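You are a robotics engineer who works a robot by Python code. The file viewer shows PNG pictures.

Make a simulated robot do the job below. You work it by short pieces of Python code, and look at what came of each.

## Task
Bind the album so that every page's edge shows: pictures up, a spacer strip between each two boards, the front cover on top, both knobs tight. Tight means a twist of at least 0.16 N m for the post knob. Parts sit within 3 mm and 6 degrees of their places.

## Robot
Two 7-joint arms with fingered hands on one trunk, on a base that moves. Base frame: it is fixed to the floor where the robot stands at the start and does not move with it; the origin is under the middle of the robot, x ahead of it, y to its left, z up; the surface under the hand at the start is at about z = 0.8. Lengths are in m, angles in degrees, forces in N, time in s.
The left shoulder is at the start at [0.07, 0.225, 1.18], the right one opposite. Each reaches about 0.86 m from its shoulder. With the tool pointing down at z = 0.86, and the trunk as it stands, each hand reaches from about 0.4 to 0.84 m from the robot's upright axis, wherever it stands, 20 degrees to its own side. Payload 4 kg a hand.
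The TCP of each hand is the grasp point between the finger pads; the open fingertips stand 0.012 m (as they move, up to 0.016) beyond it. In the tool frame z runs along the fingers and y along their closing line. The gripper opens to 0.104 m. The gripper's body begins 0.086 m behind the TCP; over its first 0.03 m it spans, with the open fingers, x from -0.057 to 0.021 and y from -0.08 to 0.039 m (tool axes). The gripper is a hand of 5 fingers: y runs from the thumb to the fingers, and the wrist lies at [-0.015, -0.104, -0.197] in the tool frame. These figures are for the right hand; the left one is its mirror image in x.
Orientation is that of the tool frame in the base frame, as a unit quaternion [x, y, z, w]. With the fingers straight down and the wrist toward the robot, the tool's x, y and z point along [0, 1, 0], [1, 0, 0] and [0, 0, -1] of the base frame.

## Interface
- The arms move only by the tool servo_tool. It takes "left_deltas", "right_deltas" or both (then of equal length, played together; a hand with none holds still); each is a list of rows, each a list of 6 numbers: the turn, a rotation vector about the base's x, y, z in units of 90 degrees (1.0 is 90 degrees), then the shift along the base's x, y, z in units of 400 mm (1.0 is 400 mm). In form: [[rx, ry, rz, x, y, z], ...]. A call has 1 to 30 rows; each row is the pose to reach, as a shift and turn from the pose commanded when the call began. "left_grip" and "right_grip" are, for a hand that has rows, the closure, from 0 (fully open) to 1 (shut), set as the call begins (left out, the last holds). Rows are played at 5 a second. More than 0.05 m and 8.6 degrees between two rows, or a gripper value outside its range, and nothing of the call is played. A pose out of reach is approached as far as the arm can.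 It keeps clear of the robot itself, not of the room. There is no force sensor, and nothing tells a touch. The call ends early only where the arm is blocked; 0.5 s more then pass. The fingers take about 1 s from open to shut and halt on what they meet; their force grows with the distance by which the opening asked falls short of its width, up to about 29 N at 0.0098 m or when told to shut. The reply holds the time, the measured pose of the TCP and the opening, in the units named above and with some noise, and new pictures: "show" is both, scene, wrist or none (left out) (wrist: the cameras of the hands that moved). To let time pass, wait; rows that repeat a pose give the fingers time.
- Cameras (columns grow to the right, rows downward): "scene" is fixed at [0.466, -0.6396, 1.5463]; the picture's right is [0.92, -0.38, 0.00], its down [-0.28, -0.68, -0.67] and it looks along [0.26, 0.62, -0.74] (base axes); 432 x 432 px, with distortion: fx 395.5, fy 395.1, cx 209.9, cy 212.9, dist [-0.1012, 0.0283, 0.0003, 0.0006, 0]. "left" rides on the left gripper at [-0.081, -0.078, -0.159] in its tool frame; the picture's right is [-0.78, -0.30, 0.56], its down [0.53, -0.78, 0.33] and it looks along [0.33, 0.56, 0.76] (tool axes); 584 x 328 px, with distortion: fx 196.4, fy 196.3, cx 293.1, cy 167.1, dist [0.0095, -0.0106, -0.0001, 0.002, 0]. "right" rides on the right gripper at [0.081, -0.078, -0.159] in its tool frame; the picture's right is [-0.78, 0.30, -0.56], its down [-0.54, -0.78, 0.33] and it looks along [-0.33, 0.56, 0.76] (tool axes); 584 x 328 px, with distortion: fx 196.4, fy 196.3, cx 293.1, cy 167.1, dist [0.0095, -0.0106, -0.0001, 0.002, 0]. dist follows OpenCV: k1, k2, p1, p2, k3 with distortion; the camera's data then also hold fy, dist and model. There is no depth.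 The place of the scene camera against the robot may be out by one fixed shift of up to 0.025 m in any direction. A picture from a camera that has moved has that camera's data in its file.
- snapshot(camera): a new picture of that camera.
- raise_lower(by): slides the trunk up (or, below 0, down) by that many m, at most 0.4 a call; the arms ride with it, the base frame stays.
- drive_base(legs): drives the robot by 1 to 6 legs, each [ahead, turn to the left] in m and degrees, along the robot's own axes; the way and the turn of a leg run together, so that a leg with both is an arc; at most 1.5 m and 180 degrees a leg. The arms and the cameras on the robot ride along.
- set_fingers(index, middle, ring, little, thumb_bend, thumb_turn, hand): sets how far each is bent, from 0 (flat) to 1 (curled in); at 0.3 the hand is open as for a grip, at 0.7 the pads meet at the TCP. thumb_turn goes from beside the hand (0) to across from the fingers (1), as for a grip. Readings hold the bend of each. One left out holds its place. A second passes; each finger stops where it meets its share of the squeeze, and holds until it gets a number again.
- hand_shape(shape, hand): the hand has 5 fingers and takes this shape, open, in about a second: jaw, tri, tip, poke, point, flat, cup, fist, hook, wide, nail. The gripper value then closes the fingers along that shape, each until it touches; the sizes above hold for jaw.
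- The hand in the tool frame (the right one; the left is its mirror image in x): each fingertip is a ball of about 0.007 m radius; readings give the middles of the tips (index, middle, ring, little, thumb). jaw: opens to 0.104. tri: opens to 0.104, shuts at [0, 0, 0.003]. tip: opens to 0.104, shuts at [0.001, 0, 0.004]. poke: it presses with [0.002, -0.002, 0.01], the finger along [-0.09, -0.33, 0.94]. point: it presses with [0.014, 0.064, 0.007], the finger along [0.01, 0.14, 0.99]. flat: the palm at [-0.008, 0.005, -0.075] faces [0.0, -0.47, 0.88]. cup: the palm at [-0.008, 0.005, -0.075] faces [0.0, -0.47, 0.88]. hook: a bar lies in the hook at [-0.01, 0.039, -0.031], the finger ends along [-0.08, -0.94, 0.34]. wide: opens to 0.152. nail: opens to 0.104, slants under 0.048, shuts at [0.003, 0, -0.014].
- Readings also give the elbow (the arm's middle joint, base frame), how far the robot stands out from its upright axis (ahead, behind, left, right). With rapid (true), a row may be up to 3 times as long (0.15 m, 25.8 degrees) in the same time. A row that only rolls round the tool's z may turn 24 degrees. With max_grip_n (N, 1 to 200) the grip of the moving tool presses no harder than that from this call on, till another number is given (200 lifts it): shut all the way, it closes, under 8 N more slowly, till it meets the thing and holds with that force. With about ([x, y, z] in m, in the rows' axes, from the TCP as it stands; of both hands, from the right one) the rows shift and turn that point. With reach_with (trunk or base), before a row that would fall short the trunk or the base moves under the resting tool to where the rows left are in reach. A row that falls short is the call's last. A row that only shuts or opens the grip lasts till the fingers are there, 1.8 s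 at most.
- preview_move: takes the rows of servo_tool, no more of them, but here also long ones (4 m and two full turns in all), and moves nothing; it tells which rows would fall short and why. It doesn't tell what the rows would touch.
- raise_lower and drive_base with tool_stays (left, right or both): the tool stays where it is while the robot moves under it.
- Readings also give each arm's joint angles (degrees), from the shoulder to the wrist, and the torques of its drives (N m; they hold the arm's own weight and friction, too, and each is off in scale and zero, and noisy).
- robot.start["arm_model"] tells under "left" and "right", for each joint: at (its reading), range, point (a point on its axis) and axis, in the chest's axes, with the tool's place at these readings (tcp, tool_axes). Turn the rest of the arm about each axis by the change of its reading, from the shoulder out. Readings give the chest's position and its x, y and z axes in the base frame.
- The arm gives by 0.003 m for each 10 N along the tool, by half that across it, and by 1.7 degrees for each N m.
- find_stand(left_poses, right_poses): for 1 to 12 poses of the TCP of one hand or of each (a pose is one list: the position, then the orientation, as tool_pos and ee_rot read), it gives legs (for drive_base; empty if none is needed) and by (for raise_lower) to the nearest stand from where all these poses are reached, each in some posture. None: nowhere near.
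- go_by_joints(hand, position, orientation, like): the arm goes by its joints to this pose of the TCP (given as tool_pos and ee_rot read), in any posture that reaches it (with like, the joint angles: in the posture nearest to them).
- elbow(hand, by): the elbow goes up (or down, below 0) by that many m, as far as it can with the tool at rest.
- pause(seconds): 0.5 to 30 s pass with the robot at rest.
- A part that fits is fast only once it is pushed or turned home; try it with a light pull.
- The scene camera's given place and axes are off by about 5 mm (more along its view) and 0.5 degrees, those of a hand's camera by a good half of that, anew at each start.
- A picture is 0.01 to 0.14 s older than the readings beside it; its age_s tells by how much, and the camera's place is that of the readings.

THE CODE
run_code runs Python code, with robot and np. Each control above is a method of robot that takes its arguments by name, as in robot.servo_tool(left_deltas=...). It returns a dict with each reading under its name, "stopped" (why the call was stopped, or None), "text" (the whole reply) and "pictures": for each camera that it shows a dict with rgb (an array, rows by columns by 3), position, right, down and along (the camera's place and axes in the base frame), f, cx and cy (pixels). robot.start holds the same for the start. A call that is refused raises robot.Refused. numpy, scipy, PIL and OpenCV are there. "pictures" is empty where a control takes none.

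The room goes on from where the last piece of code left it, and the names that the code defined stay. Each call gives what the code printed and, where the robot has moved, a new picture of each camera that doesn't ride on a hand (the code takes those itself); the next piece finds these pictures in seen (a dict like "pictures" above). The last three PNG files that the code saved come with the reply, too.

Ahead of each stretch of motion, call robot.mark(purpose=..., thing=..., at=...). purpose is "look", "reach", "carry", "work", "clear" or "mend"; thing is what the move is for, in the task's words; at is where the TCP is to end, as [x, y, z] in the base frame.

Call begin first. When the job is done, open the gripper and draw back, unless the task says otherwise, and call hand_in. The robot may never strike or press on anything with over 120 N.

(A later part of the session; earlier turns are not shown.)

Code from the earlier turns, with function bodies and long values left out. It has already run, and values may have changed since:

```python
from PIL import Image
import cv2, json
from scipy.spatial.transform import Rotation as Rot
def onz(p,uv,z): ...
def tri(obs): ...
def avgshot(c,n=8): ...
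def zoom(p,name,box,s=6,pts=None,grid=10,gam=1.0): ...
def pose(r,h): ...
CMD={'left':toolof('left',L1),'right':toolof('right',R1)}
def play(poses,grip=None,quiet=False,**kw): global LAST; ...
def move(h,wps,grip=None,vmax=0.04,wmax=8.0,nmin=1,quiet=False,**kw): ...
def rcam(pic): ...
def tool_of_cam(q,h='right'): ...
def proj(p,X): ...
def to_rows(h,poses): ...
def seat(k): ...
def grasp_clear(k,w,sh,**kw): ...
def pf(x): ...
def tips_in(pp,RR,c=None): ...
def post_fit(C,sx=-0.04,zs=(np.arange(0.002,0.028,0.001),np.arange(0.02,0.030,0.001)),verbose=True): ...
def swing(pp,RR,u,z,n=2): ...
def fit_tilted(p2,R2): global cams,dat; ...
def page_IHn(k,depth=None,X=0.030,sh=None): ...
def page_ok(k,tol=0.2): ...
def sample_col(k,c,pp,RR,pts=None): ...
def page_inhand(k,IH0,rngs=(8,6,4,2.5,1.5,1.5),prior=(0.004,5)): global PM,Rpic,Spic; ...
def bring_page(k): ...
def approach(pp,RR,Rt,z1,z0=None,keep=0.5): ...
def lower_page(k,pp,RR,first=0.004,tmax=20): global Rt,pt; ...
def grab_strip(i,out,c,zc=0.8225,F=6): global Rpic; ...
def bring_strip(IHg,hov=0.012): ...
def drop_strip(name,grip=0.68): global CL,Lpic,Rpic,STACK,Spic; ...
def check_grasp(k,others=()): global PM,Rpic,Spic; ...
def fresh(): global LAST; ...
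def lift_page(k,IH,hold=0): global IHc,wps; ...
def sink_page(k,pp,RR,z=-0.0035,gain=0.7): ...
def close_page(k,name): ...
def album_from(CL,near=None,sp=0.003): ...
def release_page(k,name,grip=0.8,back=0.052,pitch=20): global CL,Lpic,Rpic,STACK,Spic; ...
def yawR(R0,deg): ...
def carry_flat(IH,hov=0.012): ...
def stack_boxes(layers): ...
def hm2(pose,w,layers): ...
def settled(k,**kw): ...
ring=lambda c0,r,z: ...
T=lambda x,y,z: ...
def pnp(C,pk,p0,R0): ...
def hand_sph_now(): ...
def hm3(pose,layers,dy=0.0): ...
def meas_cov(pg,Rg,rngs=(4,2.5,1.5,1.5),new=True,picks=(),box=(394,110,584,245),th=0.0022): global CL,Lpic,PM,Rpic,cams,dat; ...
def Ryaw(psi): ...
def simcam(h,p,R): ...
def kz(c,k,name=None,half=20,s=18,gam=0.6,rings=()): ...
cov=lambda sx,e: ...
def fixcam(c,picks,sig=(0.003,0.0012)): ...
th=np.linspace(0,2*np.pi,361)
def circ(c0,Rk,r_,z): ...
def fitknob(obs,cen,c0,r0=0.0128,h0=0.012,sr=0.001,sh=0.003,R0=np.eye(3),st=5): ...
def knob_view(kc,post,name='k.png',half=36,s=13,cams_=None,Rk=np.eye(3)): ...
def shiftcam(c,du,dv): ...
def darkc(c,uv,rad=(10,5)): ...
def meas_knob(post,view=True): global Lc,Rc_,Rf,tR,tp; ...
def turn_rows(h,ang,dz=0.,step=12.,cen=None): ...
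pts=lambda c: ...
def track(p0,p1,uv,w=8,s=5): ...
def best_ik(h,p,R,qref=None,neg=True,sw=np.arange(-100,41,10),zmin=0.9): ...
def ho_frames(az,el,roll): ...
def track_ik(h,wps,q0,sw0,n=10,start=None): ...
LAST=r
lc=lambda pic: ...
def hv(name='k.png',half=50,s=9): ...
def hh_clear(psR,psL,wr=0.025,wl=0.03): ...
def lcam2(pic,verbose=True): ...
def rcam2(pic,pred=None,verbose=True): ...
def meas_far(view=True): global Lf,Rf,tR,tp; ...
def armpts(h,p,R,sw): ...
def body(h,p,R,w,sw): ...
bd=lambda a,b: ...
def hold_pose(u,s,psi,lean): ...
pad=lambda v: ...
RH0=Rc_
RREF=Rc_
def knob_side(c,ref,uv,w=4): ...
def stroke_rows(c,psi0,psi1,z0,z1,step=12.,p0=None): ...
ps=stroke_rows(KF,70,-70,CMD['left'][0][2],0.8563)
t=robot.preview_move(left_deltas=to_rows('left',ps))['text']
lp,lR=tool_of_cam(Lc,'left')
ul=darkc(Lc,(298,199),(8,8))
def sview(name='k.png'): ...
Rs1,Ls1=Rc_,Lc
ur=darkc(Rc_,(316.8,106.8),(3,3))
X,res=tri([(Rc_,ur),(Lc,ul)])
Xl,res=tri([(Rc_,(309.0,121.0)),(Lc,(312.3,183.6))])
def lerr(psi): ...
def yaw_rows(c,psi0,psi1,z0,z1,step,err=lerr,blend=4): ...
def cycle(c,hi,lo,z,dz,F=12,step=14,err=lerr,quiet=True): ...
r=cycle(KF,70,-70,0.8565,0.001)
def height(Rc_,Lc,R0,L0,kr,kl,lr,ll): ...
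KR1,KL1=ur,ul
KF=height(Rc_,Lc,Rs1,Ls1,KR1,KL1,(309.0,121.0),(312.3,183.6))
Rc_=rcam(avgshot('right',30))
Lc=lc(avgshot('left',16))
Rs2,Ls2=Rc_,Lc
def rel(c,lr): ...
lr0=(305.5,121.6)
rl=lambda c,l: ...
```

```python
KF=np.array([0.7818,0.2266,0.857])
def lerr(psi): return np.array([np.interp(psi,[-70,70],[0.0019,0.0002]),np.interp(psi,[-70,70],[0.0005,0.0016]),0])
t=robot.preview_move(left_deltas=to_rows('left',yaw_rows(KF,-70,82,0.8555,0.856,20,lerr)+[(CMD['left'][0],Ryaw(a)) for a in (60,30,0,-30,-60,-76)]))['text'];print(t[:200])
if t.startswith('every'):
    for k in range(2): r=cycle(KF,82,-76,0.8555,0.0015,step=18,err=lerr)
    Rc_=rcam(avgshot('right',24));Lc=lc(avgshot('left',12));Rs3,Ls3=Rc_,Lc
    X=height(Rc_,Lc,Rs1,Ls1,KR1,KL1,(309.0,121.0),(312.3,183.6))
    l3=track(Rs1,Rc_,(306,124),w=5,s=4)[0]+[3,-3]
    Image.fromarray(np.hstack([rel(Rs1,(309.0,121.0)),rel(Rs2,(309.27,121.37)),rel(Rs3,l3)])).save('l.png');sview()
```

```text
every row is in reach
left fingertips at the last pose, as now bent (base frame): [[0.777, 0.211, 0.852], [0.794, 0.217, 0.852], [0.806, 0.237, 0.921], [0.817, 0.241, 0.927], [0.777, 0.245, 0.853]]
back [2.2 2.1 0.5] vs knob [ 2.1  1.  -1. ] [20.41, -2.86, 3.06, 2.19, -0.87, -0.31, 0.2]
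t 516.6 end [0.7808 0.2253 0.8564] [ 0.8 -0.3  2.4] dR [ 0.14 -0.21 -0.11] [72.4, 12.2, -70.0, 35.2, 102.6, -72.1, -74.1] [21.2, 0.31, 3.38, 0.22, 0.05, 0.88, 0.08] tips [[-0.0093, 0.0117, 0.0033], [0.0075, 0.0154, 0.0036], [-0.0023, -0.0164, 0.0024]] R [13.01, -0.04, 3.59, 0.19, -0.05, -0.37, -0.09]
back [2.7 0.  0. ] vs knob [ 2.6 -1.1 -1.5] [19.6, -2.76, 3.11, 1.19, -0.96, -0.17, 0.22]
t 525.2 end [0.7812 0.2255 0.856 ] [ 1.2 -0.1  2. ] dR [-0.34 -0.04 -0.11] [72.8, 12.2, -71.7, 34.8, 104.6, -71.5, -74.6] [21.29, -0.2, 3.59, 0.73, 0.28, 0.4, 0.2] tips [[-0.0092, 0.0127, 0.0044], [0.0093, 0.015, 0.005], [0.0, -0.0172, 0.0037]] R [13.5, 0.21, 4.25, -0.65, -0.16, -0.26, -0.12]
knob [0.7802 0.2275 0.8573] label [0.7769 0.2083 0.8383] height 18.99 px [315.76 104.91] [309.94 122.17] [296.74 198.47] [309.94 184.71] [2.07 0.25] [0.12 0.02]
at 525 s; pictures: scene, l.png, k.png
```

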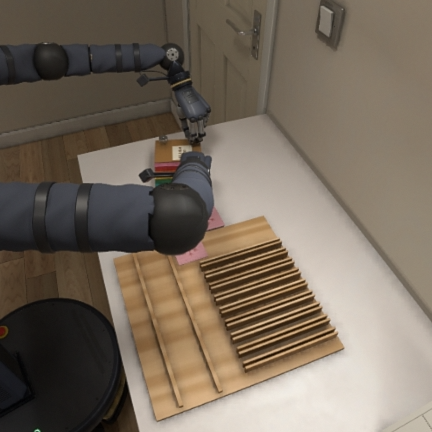

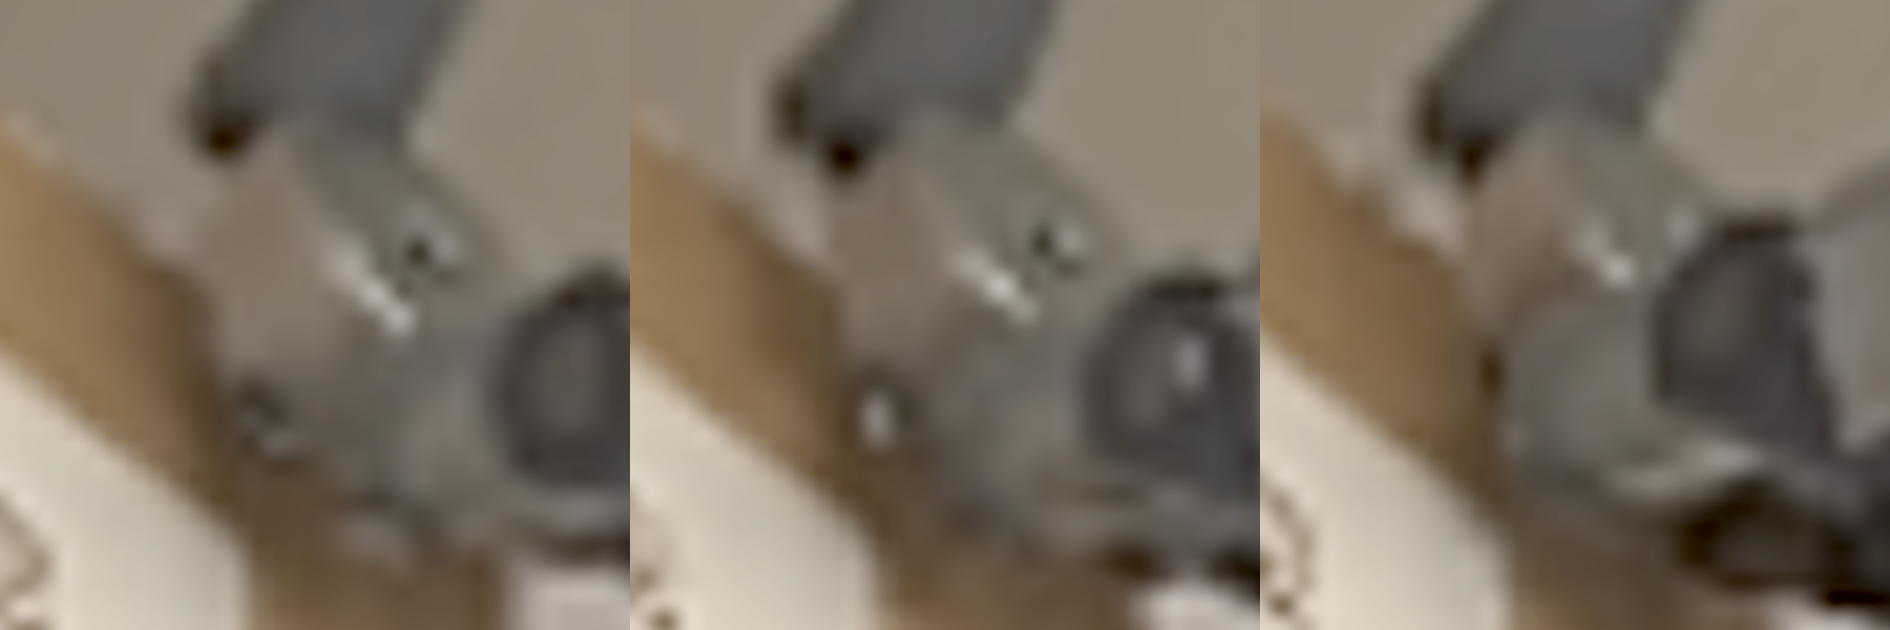

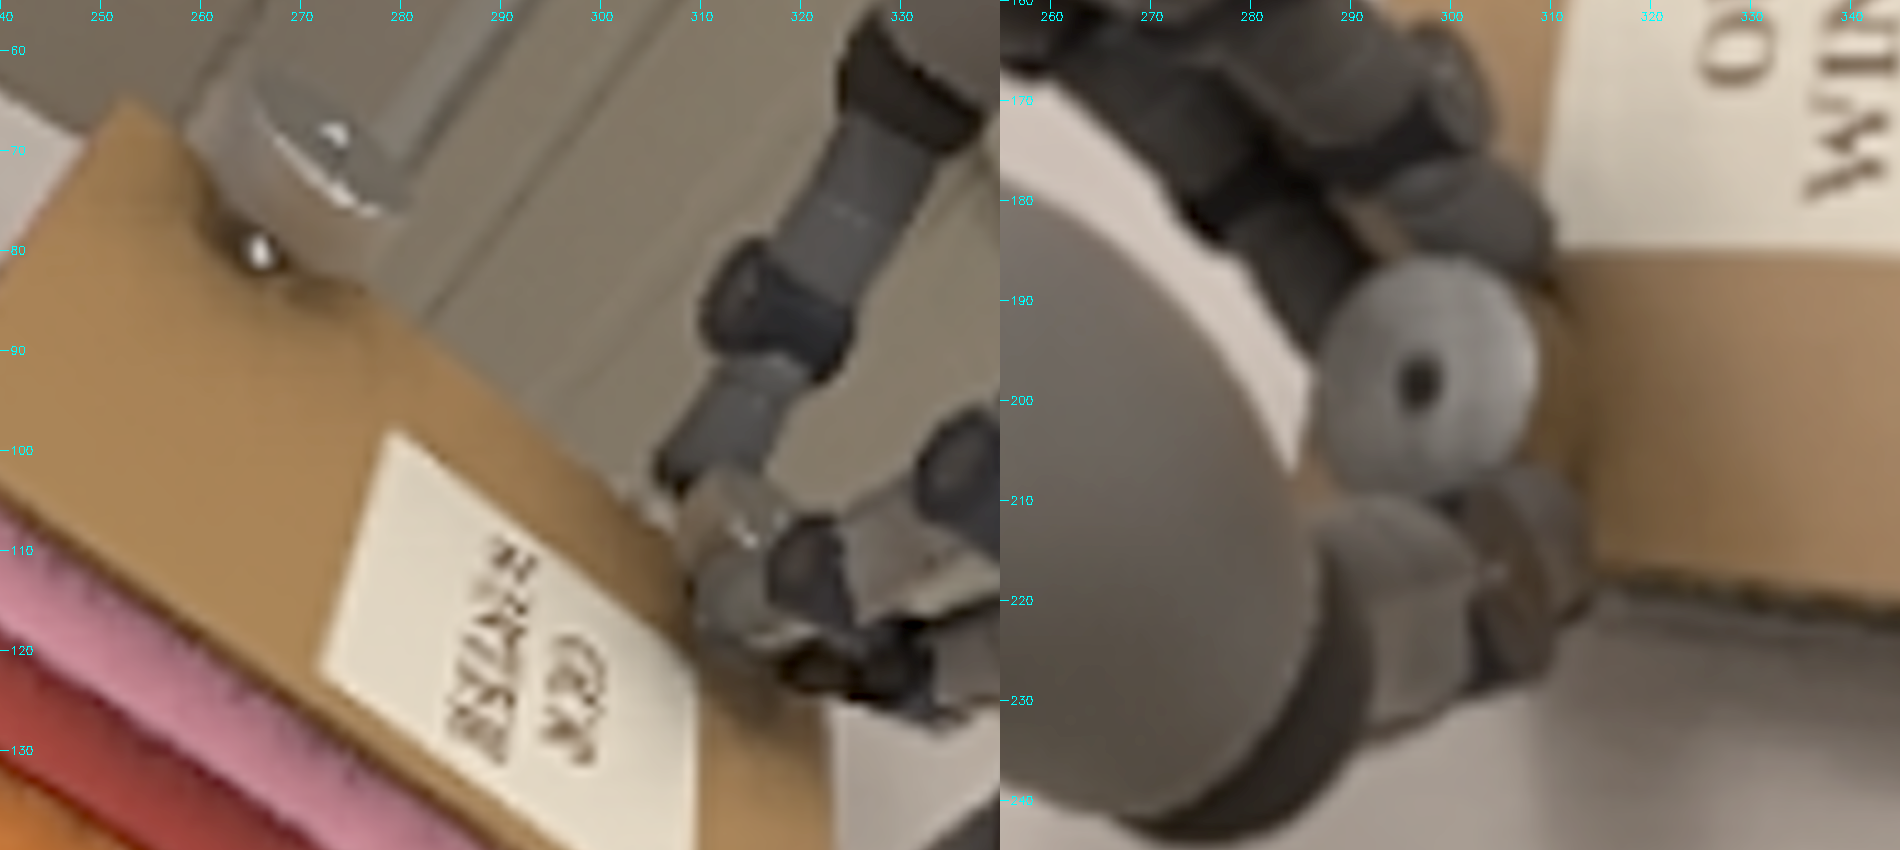

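```python
p,R=CMD['left']
robot.mark(purpose='work',thing='light pull on the far knob',at=[float(x) for x in p+[0,0,0.005]])
r=move('left',[(p+[0,0,0.005],R)],vmax=0.002,nmin=2);print(r['left_joint torques'],[r['left_fingertips'][i] for i in (0,1,4)])
Rc_=rcam(avgshot('right',16));Lc=lc(avgshot('left',12))
for uv in ((312,106),(321,112),(314,86),(306,124),(279,101),(272,70),(253,68)):
    q,cc=track(Rs3,Rc_,uv,w=4,s=5);print(uv,(q-uv).round(2),round(cc,2))
print(darkc(Ls3,(297,198),(7,7)),darkc(Lc,(297,198),(7,7)),track(Ls3,Lc,(328,167),w=6,s=5),track(Ls3,Lc,(325,218),w=6,s=5))
Image.fromarray(np.hstack([zoom(c,None,(290,85,335,130),20,gam=0.6,grid=5) for c in (Rs3,Rc_)])).save('l.png')
Image.fromarray(np.hstack([zoom(c,None,(275,170,330,225),16,gam=0.6,grid=5) for c in (Ls3,Lc)])).save('k.png')
```

```text
t 526.4 stopped=None
 left p=[0.7815 0.2257 0.8565] dp=[ 1.5  0.1 -2.5] dR=[-0.27  0.31  0.14] w=0.0146 q=[72.9, 12.1, -71.6, 34.6, 104.4, -71.8, -74.2] elbow=[0.4666, 0.3608, 1.0894]
[24.43, 0.1, 4.39, 1.26, 0.89, 0.7, 0.13] [[-0.0092, 0.0127, 0.0044], [0.0093, 0.015, 0.005], [0.0, -0.0172, 0.0037]]
(312, 106) [-0.05  0.46] 0.91
(321, 112) [0.05 0.13] 0.98
(314, 86) [0.55 0.12] 0.97
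(306, 124) [-0.15  0.37] 1.0
(279, 101) [-0.14  0.42] 0.99
(272, 70) [0.09 0.61] 0.85
(253, 68) [-0.11  0.57] 0.96
[296.7827 198.4663] [296.8791 198.757 ] (array([328.0869, 167.5351]), 0.9823995975681626) (array([323.234 , 218.0535]), 0.9895756083762933)
at 527 s; pictures: scene, l.png, k.png
```

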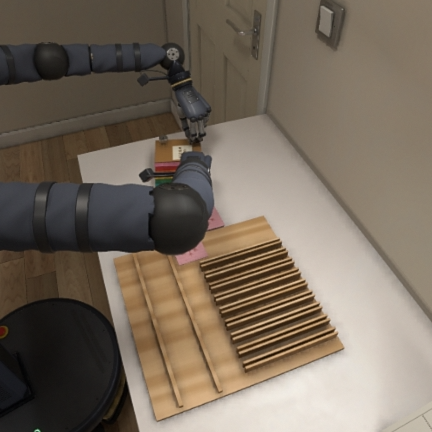

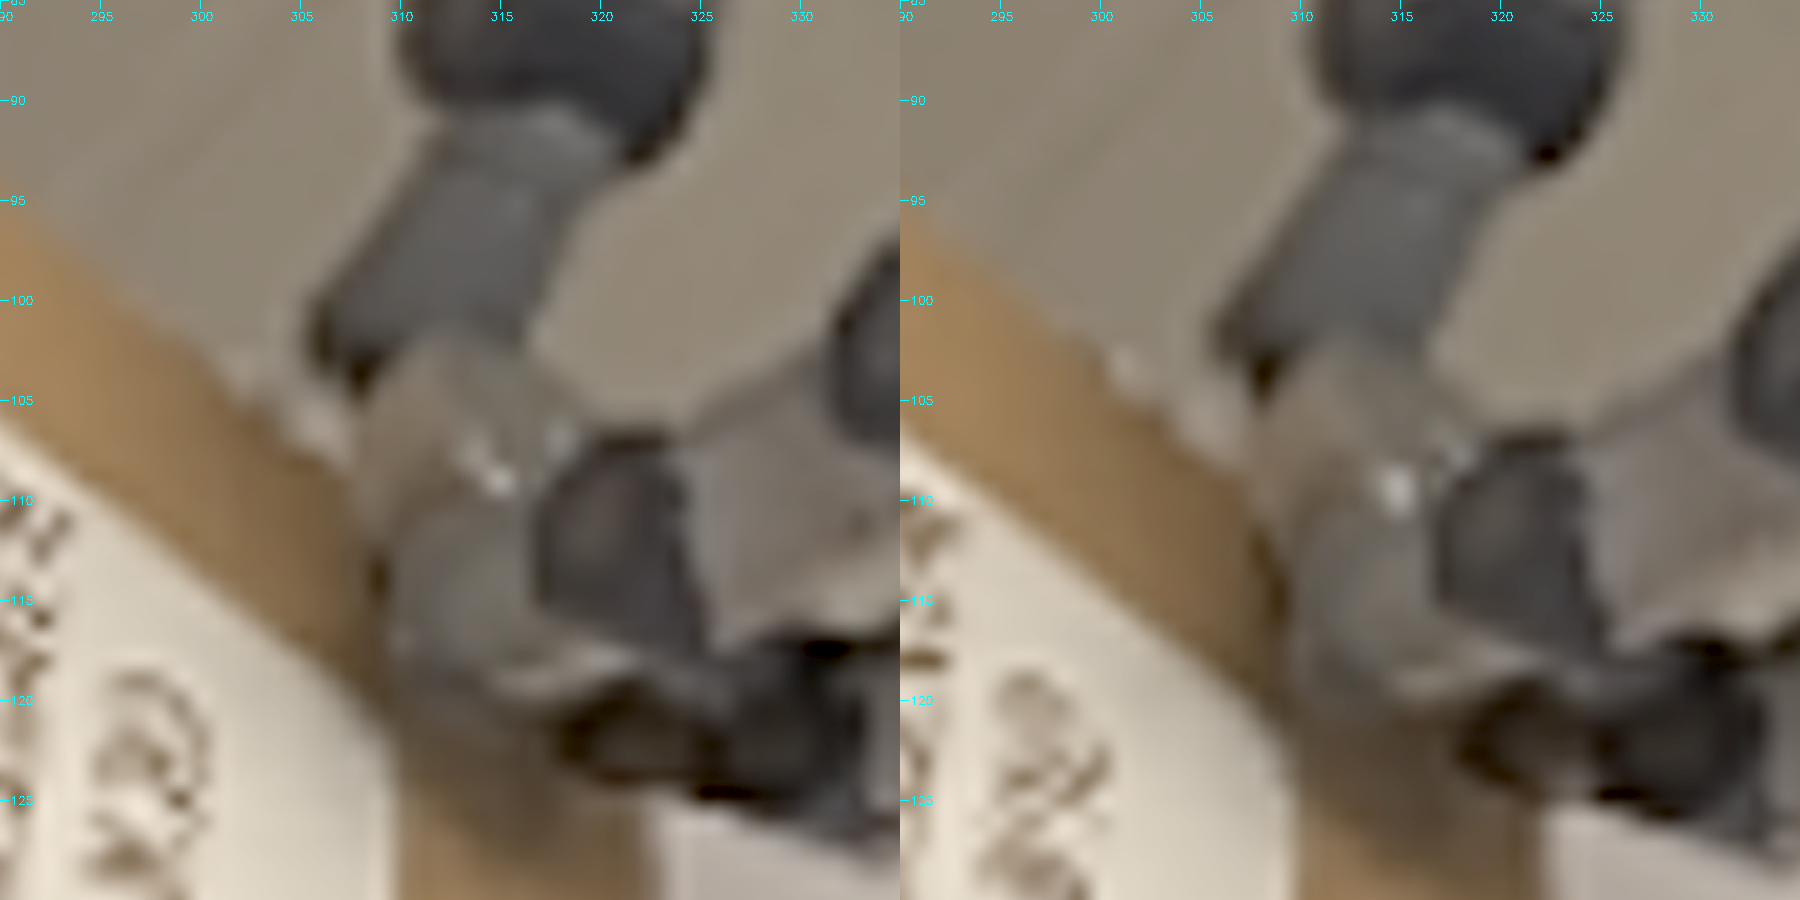

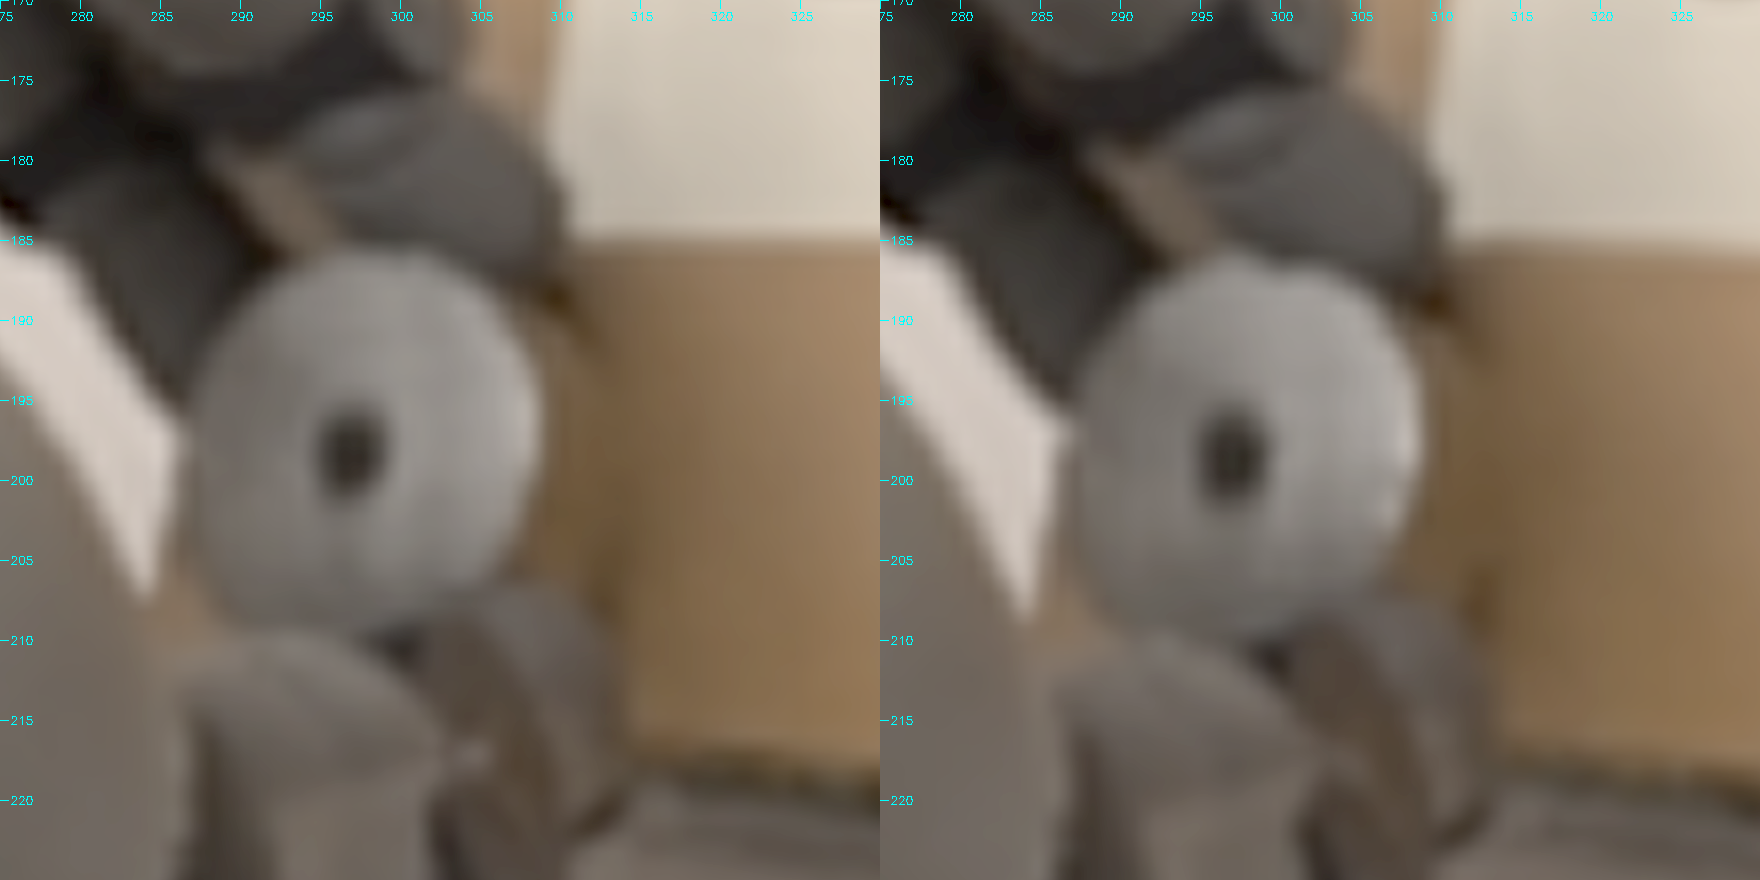

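```python
KF=np.array([0.7815,0.2262,0.858])
robot.mark(purpose='work',thing='wind back for the next stroke on the far knob',at=[float(x) for x in KF])
ps=[(CMD['left'][0]-[0,0,0.002],CMD['left'][1])]+yaw_rows(KF,-76,-5,0.857,0.8575,20,lerr)
r=play({'left':ps},{'left':0.56});print(r['left_joint torques'])
Rc_=rcam(avgshot('right',30));Lc=lc(avgshot('left',20));Rs4,Ls4=Rc_,Lc
Image.fromarray(np.hstack([zoom(Rc_,None,(250,52,295,97),20,gam=0.6,grid=5),zoom(Rc_,None,(292,86,337,131),20,gam=0.6,grid=5)])).save('l.png')
zoom(Lc,'k.png',(230,140,380,280),7,gam=0.7,grid=10);
```

```text
t 529.1 stopped=None
 left p=[0.7832 0.2267 0.8582] dp=[2.3 1.6 0.7] dR=[-0.17 -0.15 -0.11] w=0.0444 q=[70.2, 25.3, -80.7, 76.4, 49.1, -56.4, 41.4] elbow=[0.427, 0.4276, 1.0798]
[18.83, -0.9, 5.53, 0.84, -0.42, 0.83, 0.19]
at 529 s; pictures: scene, l.png, k.png
```

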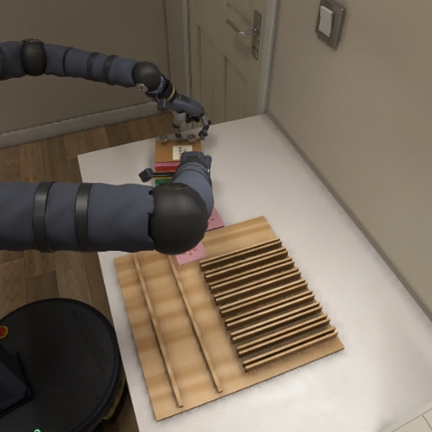

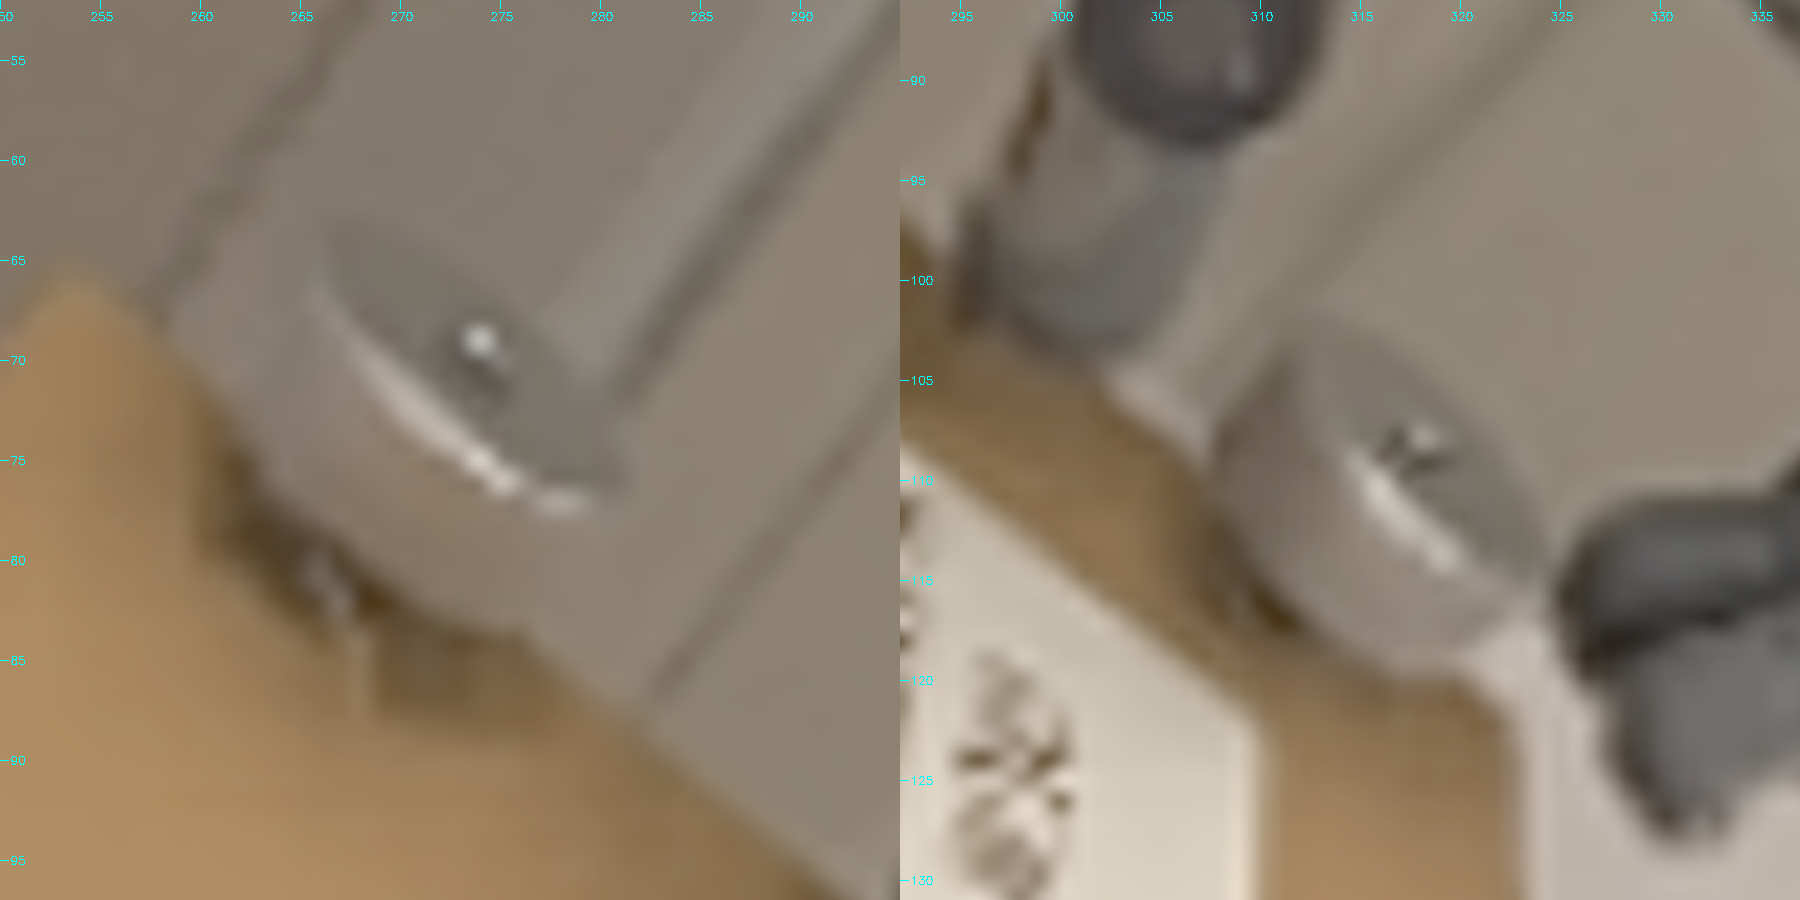

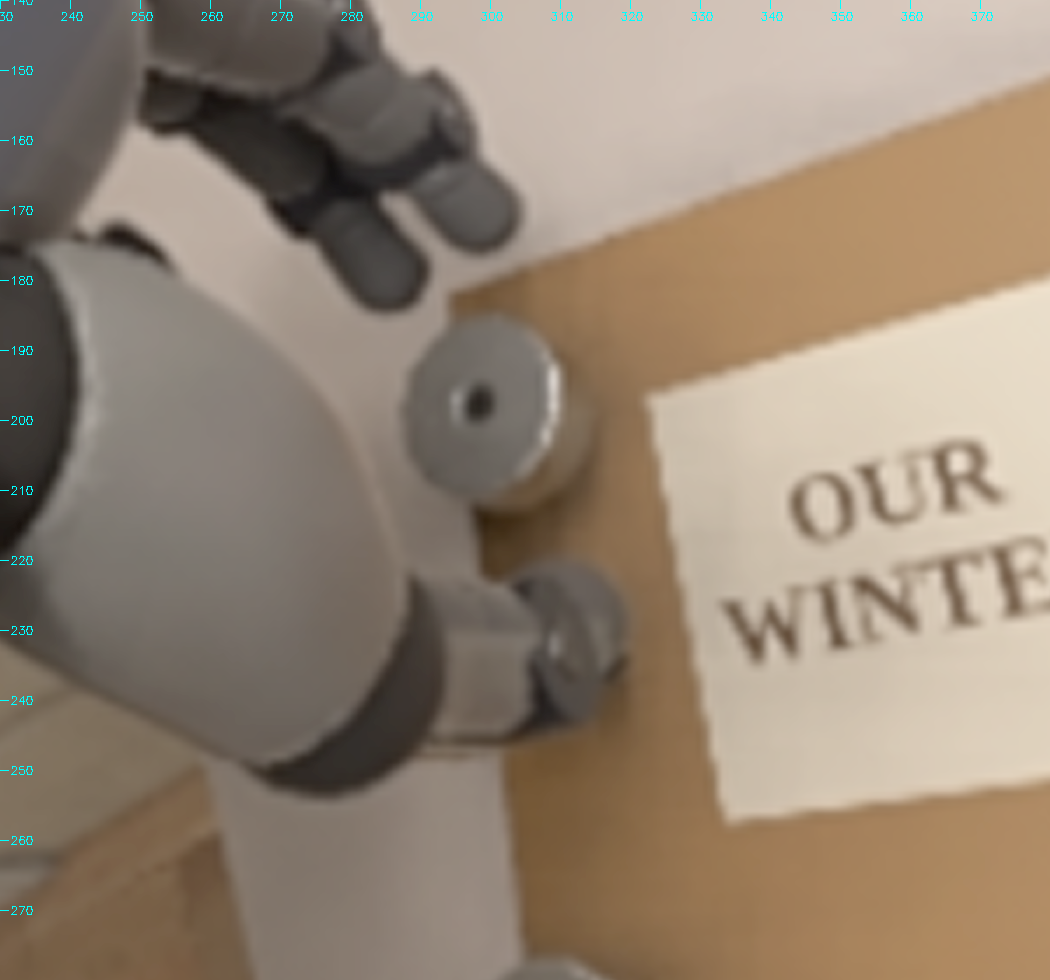

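```python
def corner_fit(c,pts_a,pts_b,srch=2.0):
    """intersection of two edges, each refined from two rough points"""
    G=cv2.GaussianBlur(c['rgb'].astype(np.float32),(0,0),0.5);lines=[]
    for a,b in (pts_a,pts_b):
        a,b=np.array(a,float),np.array(b,float);t=(b-a)/np.linalg.norm(b-a);n=np.array([-t[1],t[0]]);P_=[]
        for s_ in np.linspace(0,1,14):
            q=a+s_*(b-a);d=np.linspace(-srch,srch,41);xy=(q+d[:,None]*n).astype(np.float32)
            v=cv2.remap(G,xy[:,0][None],xy[:,1][None],cv2.INTER_CUBIC)[0];g=np.linalg.norm(np.gradient(v,axis=0),axis=1);g=np.clip(g-0.4*g.max(),0,None);P_.append(q+(g@d/g.sum())*n)
        P_=np.array(P_);m=P_.mean(0);u_,s2,vt=np.linalg.svd(P_-m);lines.append((m,vt[0]))
    (m1,t1),(m2,t2)=lines;k=np.linalg.solve(np.c_[t1,-t2],m2-m1);return m1+k[0]*t1
cl=corner_fit(Ls4,((326,195.5),(350,188.2)),((323,201),(330,238)));cr=corner_fit(Rs4,((307.5,120.3),(294,110.3)),((310,124.5),(309.6,136)))
cl2=corner_fit(Ls4,((333,254),(329,233)),((337,257.3),(365,253.5)));cr2=corner_fit(Rs4,((281,100),(294,110.3)),((278.3,101),(274,116)))
print(cl,cr,cl2,cr2)
X1,e1=tri([(Ls4,cl),(Rs4,cr)]);X2,e2=tri([(Ls4,cl2),(Rs4,cr2)]);ul=darkc(Ls4,(298,197.6),(6,6))+[-0.15,0]
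Xk,e3=tri([(Ls4,ul),(Rs4,(317.5,108.3))]);print(X1,e1,X2,e2,Xk,e3,'height %.2f'%((Xk[2]-X1[2])*1e3))
def ov(c,k,box):
    P_=np.vstack([proj(c,circ(k,np.eye(3),0.0125,z)[::20]) for z in (0,-0.0105)]+[proj(c,k),proj(c,k*[1,1,0]+[0,0,X1[2]])]);return zoom(c,None,box,22,gam=0.6,grid=5,pts=P_)
kn=Xk-0.08*(X1-X2)*[1,1,0]/np.linalg.norm((X1-X2)[:2]);kn[2]=X2[2]+0.0181
Image.fromarray(np.hstack([ov(Rs4,kn,(252,54,292,94)),ov(Rs4,Xk,(296,90,336,130))])).save('l.png')
```

```text
[322.3449 196.5917] [309.8081 122.2085] [333.4306 257.3432] [279.4326  98.0266]
[0.7785 0.2108 0.8375] [array([-0.  , -0.02]), array([-0.01, -0.01])] [0.7261 0.2281 0.8381] [array([-0.01, -0.54]), array([-0.24, -0.23])] [0.7845 0.2283 0.8535] [array([0.  , 0.18]), array([0.1 , 0.06])] height 16.05
at 529 s; pictures: l.png
```

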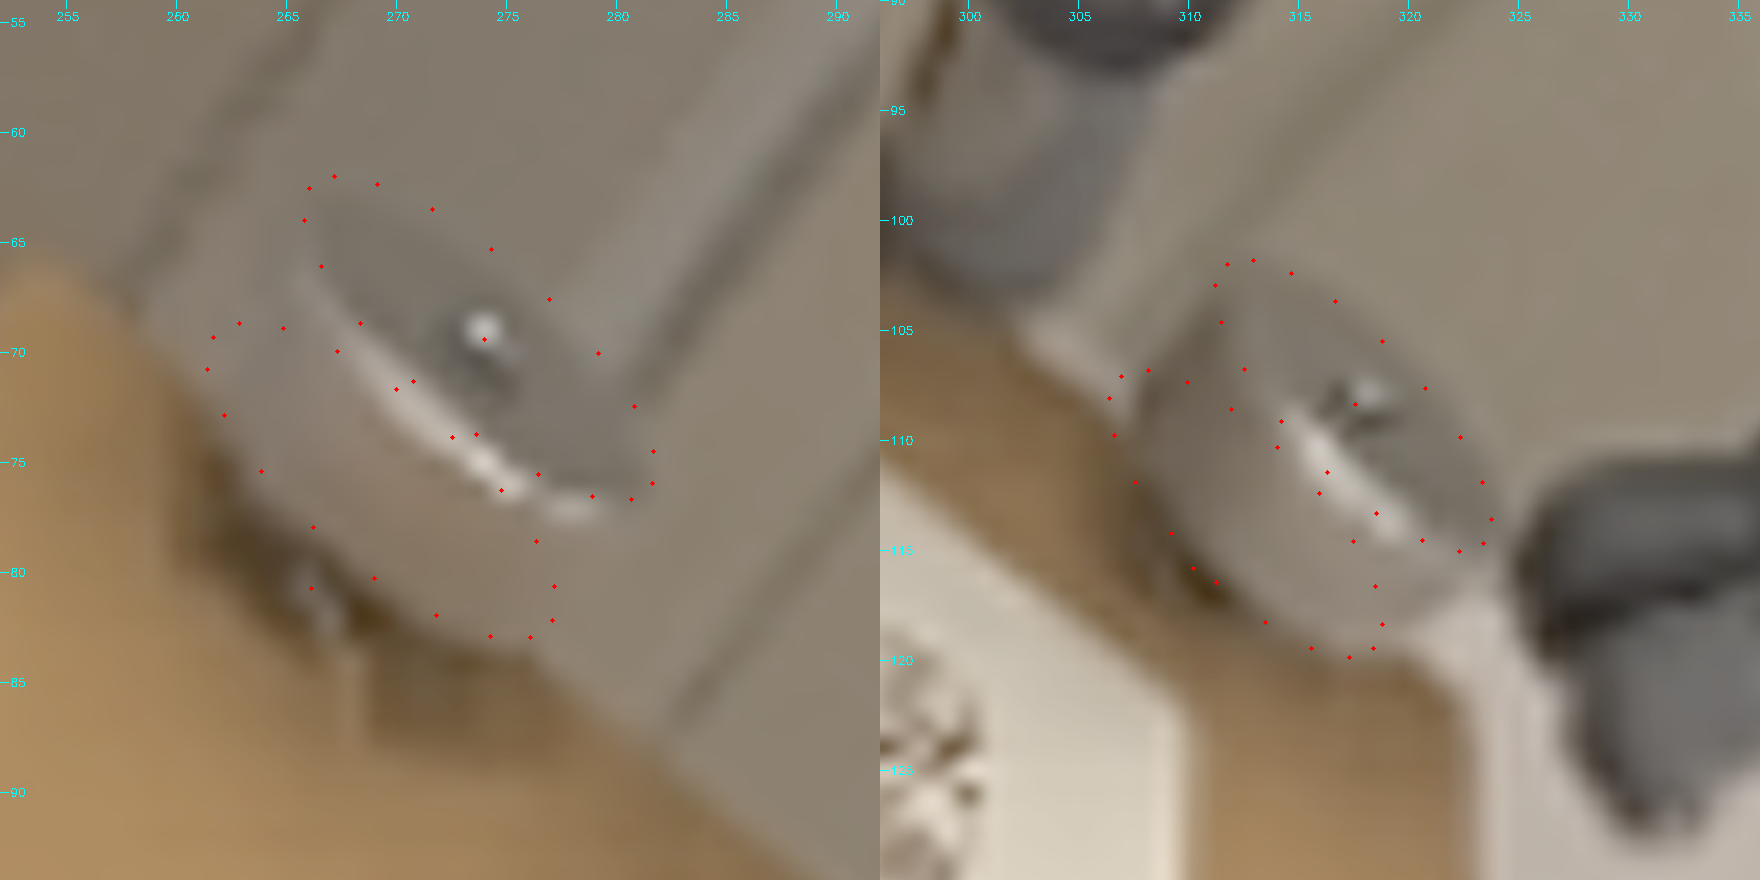

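```python
lp,lR=tool_of_cam(Ls4,'left');tipsL=lp+np.array(LAST['left_fingertips'])@lR.T;print(lp,lR.T@(Xk-lp)*1e3)
P_=np.vstack([proj(Rs4,tipsL[[0,1,4]])]+[proj(Rs4,t_+0.007*np.c_[np.cos(th[::30]),np.sin(th[::30])]@np.array([Rs4['right'],Rs4['down']])) for t_ in tipsL[[0,1,4]]])
zoom(Rs4,'l.png',(285,80,350,140),16,gam=0.6,grid=5,pts=P_);print(proj(Rs4,tipsL[[0,1,4]]))
```

```text
[0.7813 0.2262 0.8587] [2.38   3.0067 5.2175]
[[332.3077 120.801 ]
 [329.7368 113.9039]
 [300.6601  96.7315]]
at 529 s; pictures: l.png
```

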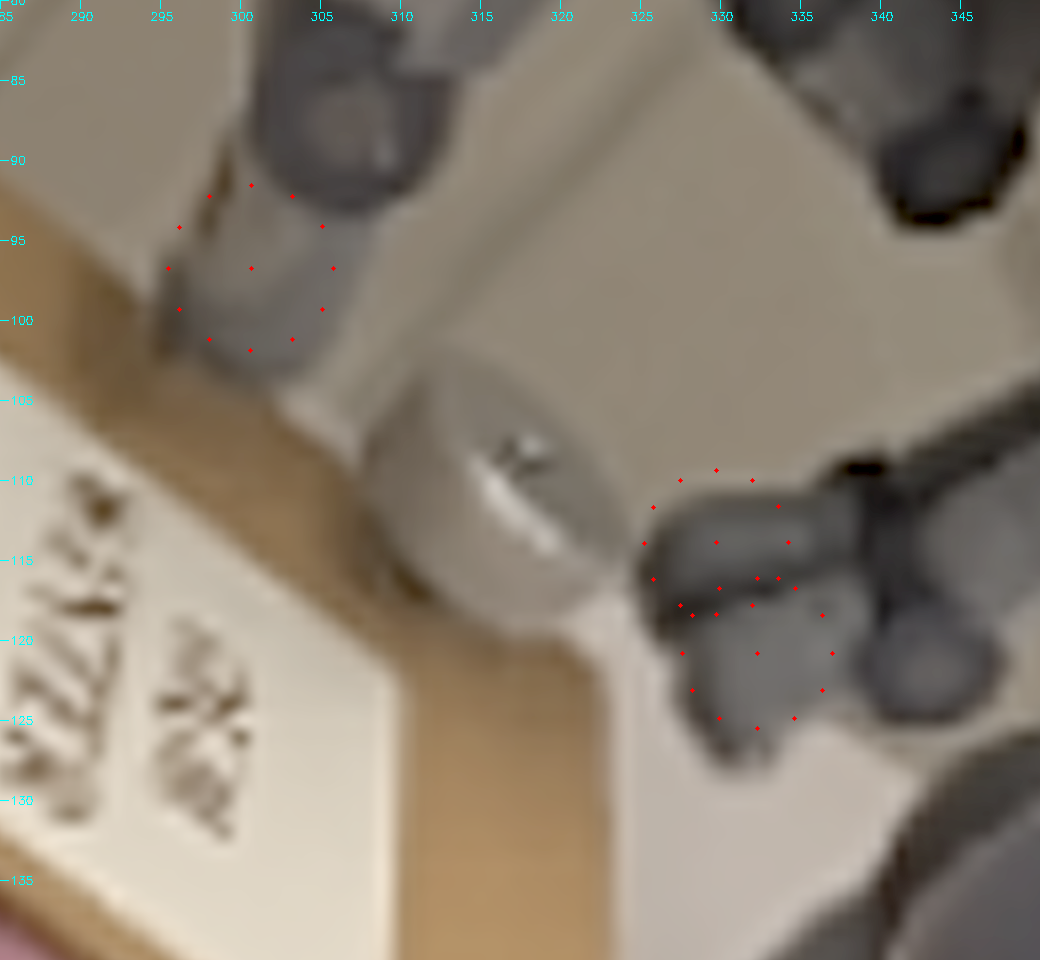

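```python
noerr=lambda a:np.zeros(3)
def cur_psi(): return np.degrees(np.arctan2(CMD['left'][1][1,1],CMD['left'][1][0,1]))
def cycle2(hi,lo,top,F=12,step=18,dz=0.0003,bstep=22,gopen=0.58):
    """wind back open, centre on the knob, close, turn clockwise"""
    global CC
    z=top-0.0012
    if abs(cur_psi()-hi)>1:
        held=LAST['left_grip_width']<0.03
        ps=([CMD['left']] if held else [])+yaw_rows(CC,cur_psi(),hi,CMD['left'][0][2],z,bstep,noerr)
        r=play({'left':ps},{'left':gopen},quiet=True)
    tq0=LAST['left_joint torques']
    c=lc(avgshot('left',3));lp,lR=tool_of_cam(c,'left');k=onz(c,[darkc(c,(298,198),(8,8))],top)[0];off=(k-lp)*[1,1,0]
    assert np.linalg.norm(off)<0.006,off
    CC=CMD['left'][0]+off
    r=play({'left':[CMD['left']]},{'left':1.0},quiet=True,max_grip_n=F);w0=r['left_grip_width']
    r=play({'left':yaw_rows(CC,hi,lo,z,z-dz,step,noerr)},quiet=True);p_=pose(r,'left')[0]
    print('t %.0f knob'%r['t'],k[:2].round(4),'off',(off[:2]*1e3).round(1),'z %.4f'%lp[2],'| end dp',((p_-CMD['left'][0])*1e3).round(1),'dRz %.2f'%np.degrees(Rot.from_matrix(pose(r,'left')[1]@CMD['left'][1].T).as_rotvec())[2],'w %.4f %.4f'%(w0,r['left_grip_width']),'q7 tq %.2f -> %.2f'%(tq0[6],r['left_joint torques'][6]),r['left_joint torques'][:6],'tips x',[round(r['left_fingertips'][i][0]*1e3,1) for i in (0,1,4)],'R',r['right_joint torques'][0])
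    return r
CC=np.array([0.7810,0.2256,0]);TOP=0.8557
robot.mark(purpose='work',thing='screw the far knob down, clockwise',at=[0.782,0.227,0.853])
for k_ in range(4):
    r=cycle2(82,-76,TOP);TOP-=0.0003
Rc_=rcam(avgshot('right',16));Lc=lc(avgshot('left',10));sview()
```

```text
t 536 knob [0.7826 0.225 ] off [-0.6  1. ] z 0.8549 | end dp [ 1.2  1.1 -1.2] dRz 0.25 w 0.0162 0.0155 q7 tq 0.22 -> 0.31 [21.6, -0.49, 3.43, 1.86, 0.81, -0.03] tips x [-8.6, 8.3, 0.4] R 13.35
t 543 knob [0.78   0.2261] off [-0.7 -0.8] z 0.8556 | end dp [0.9 0.4 0.3] dRz -0.33 w 0.0224 0.0191 q7 tq 0.18 -> 0.16 [21.47, 0.16, 3.62, 0.59, 0.43, 0.4] tips x [-7.7, 10.1, -0.3] R 13.62
t 552 knob [0.7791 0.228 ] off [-1.   0.8] z 0.8568 | end dp [ 1.3 -0.5  1.5] dRz 0.01 w 0.0202 0.0167 q7 tq 0.21 -> 0.19 [20.98, 0.66, 3.4, -0.21, 0.08, -0.12] tips x [-8.8, 8.9, -0.2] R 13.68
t 559 knob [0.7772 0.2281] off [-3.2 -0.3] z 0.8555 | end dp [ 1.   0.3 -0.6] dRz -0.22 w 0.0166 0.0153 q7 tq 0.19 -> 0.15 [22.95, -0.22, 4.18, 0.14, 0.57, 0.85] tips x [-8.7, 8.4, -0.3] R 13.53
at 560 s; pictures: scene, k.png
```

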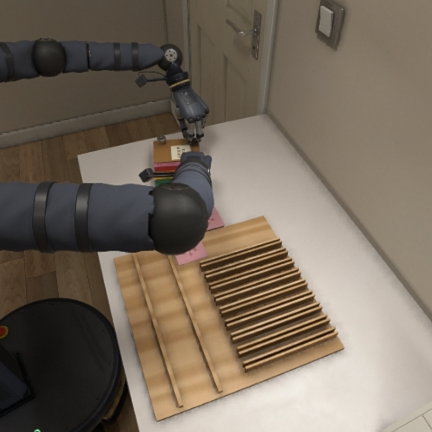

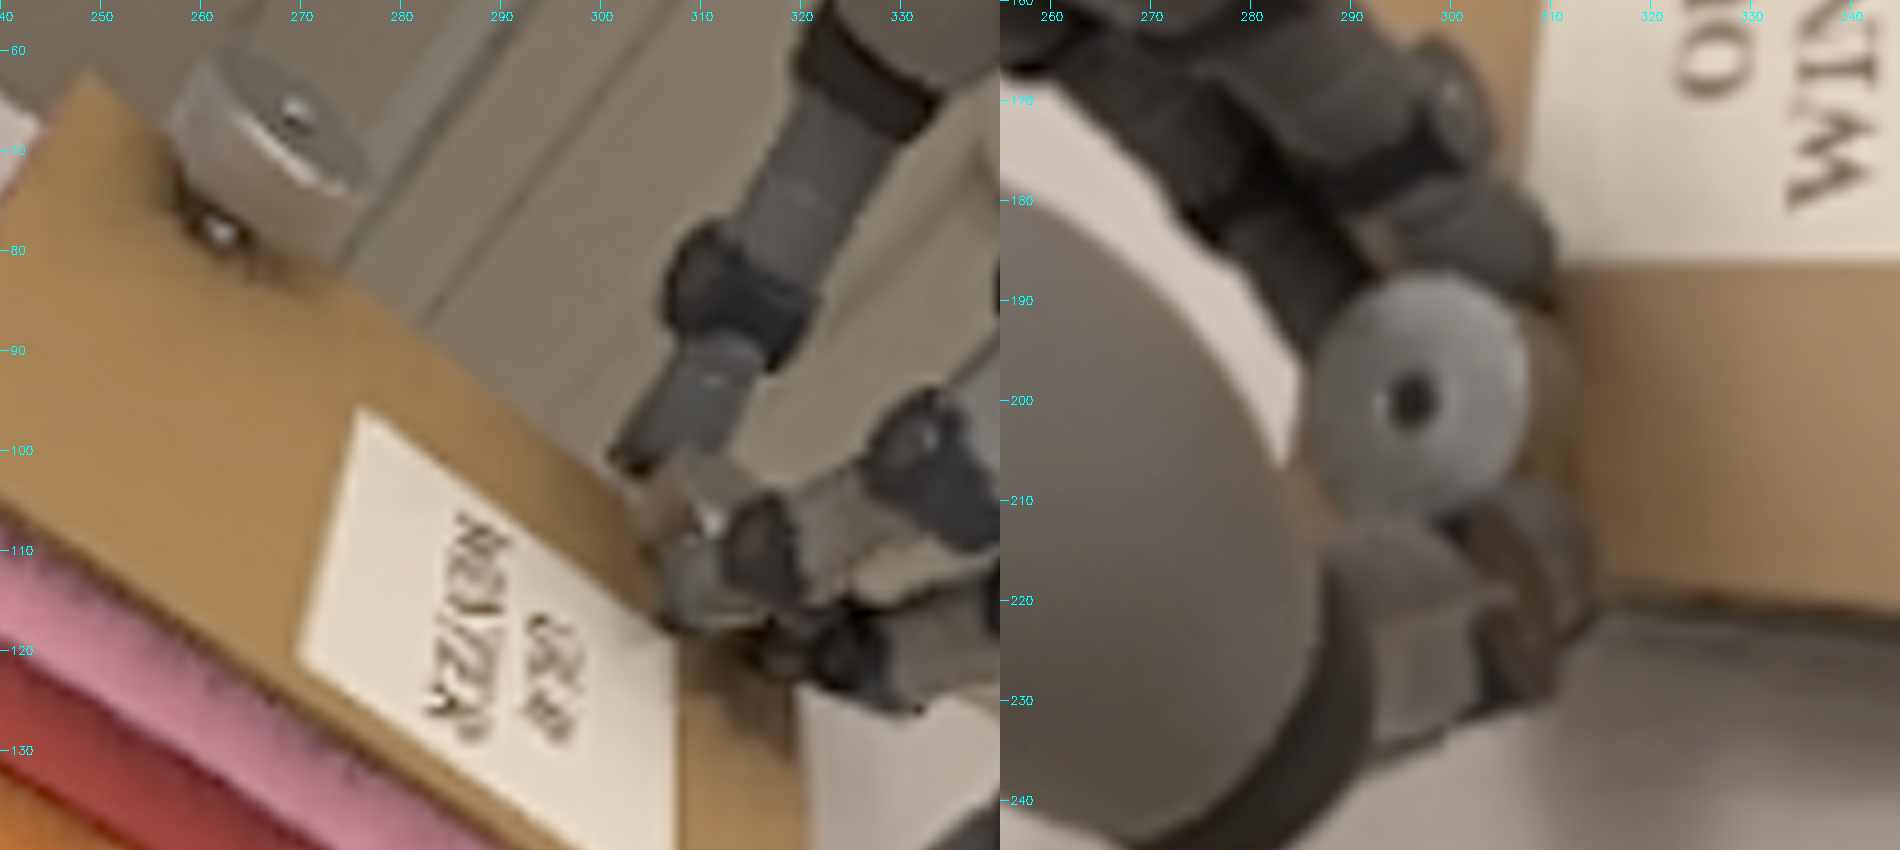

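```python
def side_check(top,psi=-5):
    global Rc_,Lc
    ps=[CMD['left']]+yaw_rows(CC,cur_psi(),psi,CMD['left'][0][2],top-0.0012,22,noerr)
    r=play({'left':ps},{'left':0.58},quiet=True)
    Rc_=rcam(avgshot('right',24));Lc=lc(avgshot('left',14))
    dr=track(Rs4,Rc_,(304,127),w=7,s=8)[0]-(304,127);dr2=track(Rs4,Rc_,(279,103),w=6,s=8)[0]-(279,103);dl=track(Ls4,Lc,(326,200),w=7,s=8)[0]-(326,200)
    cl=corner_fit(Lc,np.array(((326,195.5),(350,188.2)))+dl,np.array(((323,201),(327,222)))+dl);cr=corner_fit(Rc_,np.array(((307.5,120.3),(294,110.3)))+dr,np.array(((310,124.5),(309.6,136)))+dr)
    q,cc=track(Rs4,Rc_,(317,110),w=5,s=8);kr=q-(317,110)+(317.5,108.3);ul=darkc(Lc,(298,198),(8,8))+[-0.15,0]
    X1,e1=tri([(Lc,cl),(Rc_,cr)]);Xk,e3=tri([(Lc,ul),(Rc_,kr)]);print('label',X1,'knob',Xk,'height over label %.2f'%((Xk[2]-X1[2])*1e3),'rel px',(kr-cr).round(2),round(cc,2),e1[0],e3[0])
    f=lambda c,l:zoom(c,None,(l[0]-14,l[1]-30,l[0]+22,l[1]+6),24,gam=0.6,grid=0)
    Image.fromarray(np.hstack([f(Rs4,(309.8,122.2)),f(Rc_,cr)])).save('l.png')
side_check(TOP)
```

```text
label [0.7732 0.2145 0.8395] knob [0.778  0.2314 0.8539] height over label 14.40 rel px [  6.53 -13.52] 0.94 [0.04 0.57] [0.05 0.93]
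Traceback (most recent call last):
  File "code323", line 12, in <module>
    side_check(TOP)
    ~~~~~~~~~~^^^^^
  File "code323", line 11, in side_check
    Image.fromarray(np.hstack([f(Rs4,(309.8,122.2)),f(Rc_,cr)])).save('l.png')
                    ~~~~~~~~~^^^^^^^^^^^^^^^^^^^^^^^^^^^^^^^^^^
ValueError: all the input array dimensions except for the concatenation axis must match exactly, but along dimension 0, the array at index 0 has size 863 and the array at index 1 has size 864
at 563 s; pictures: scene
```

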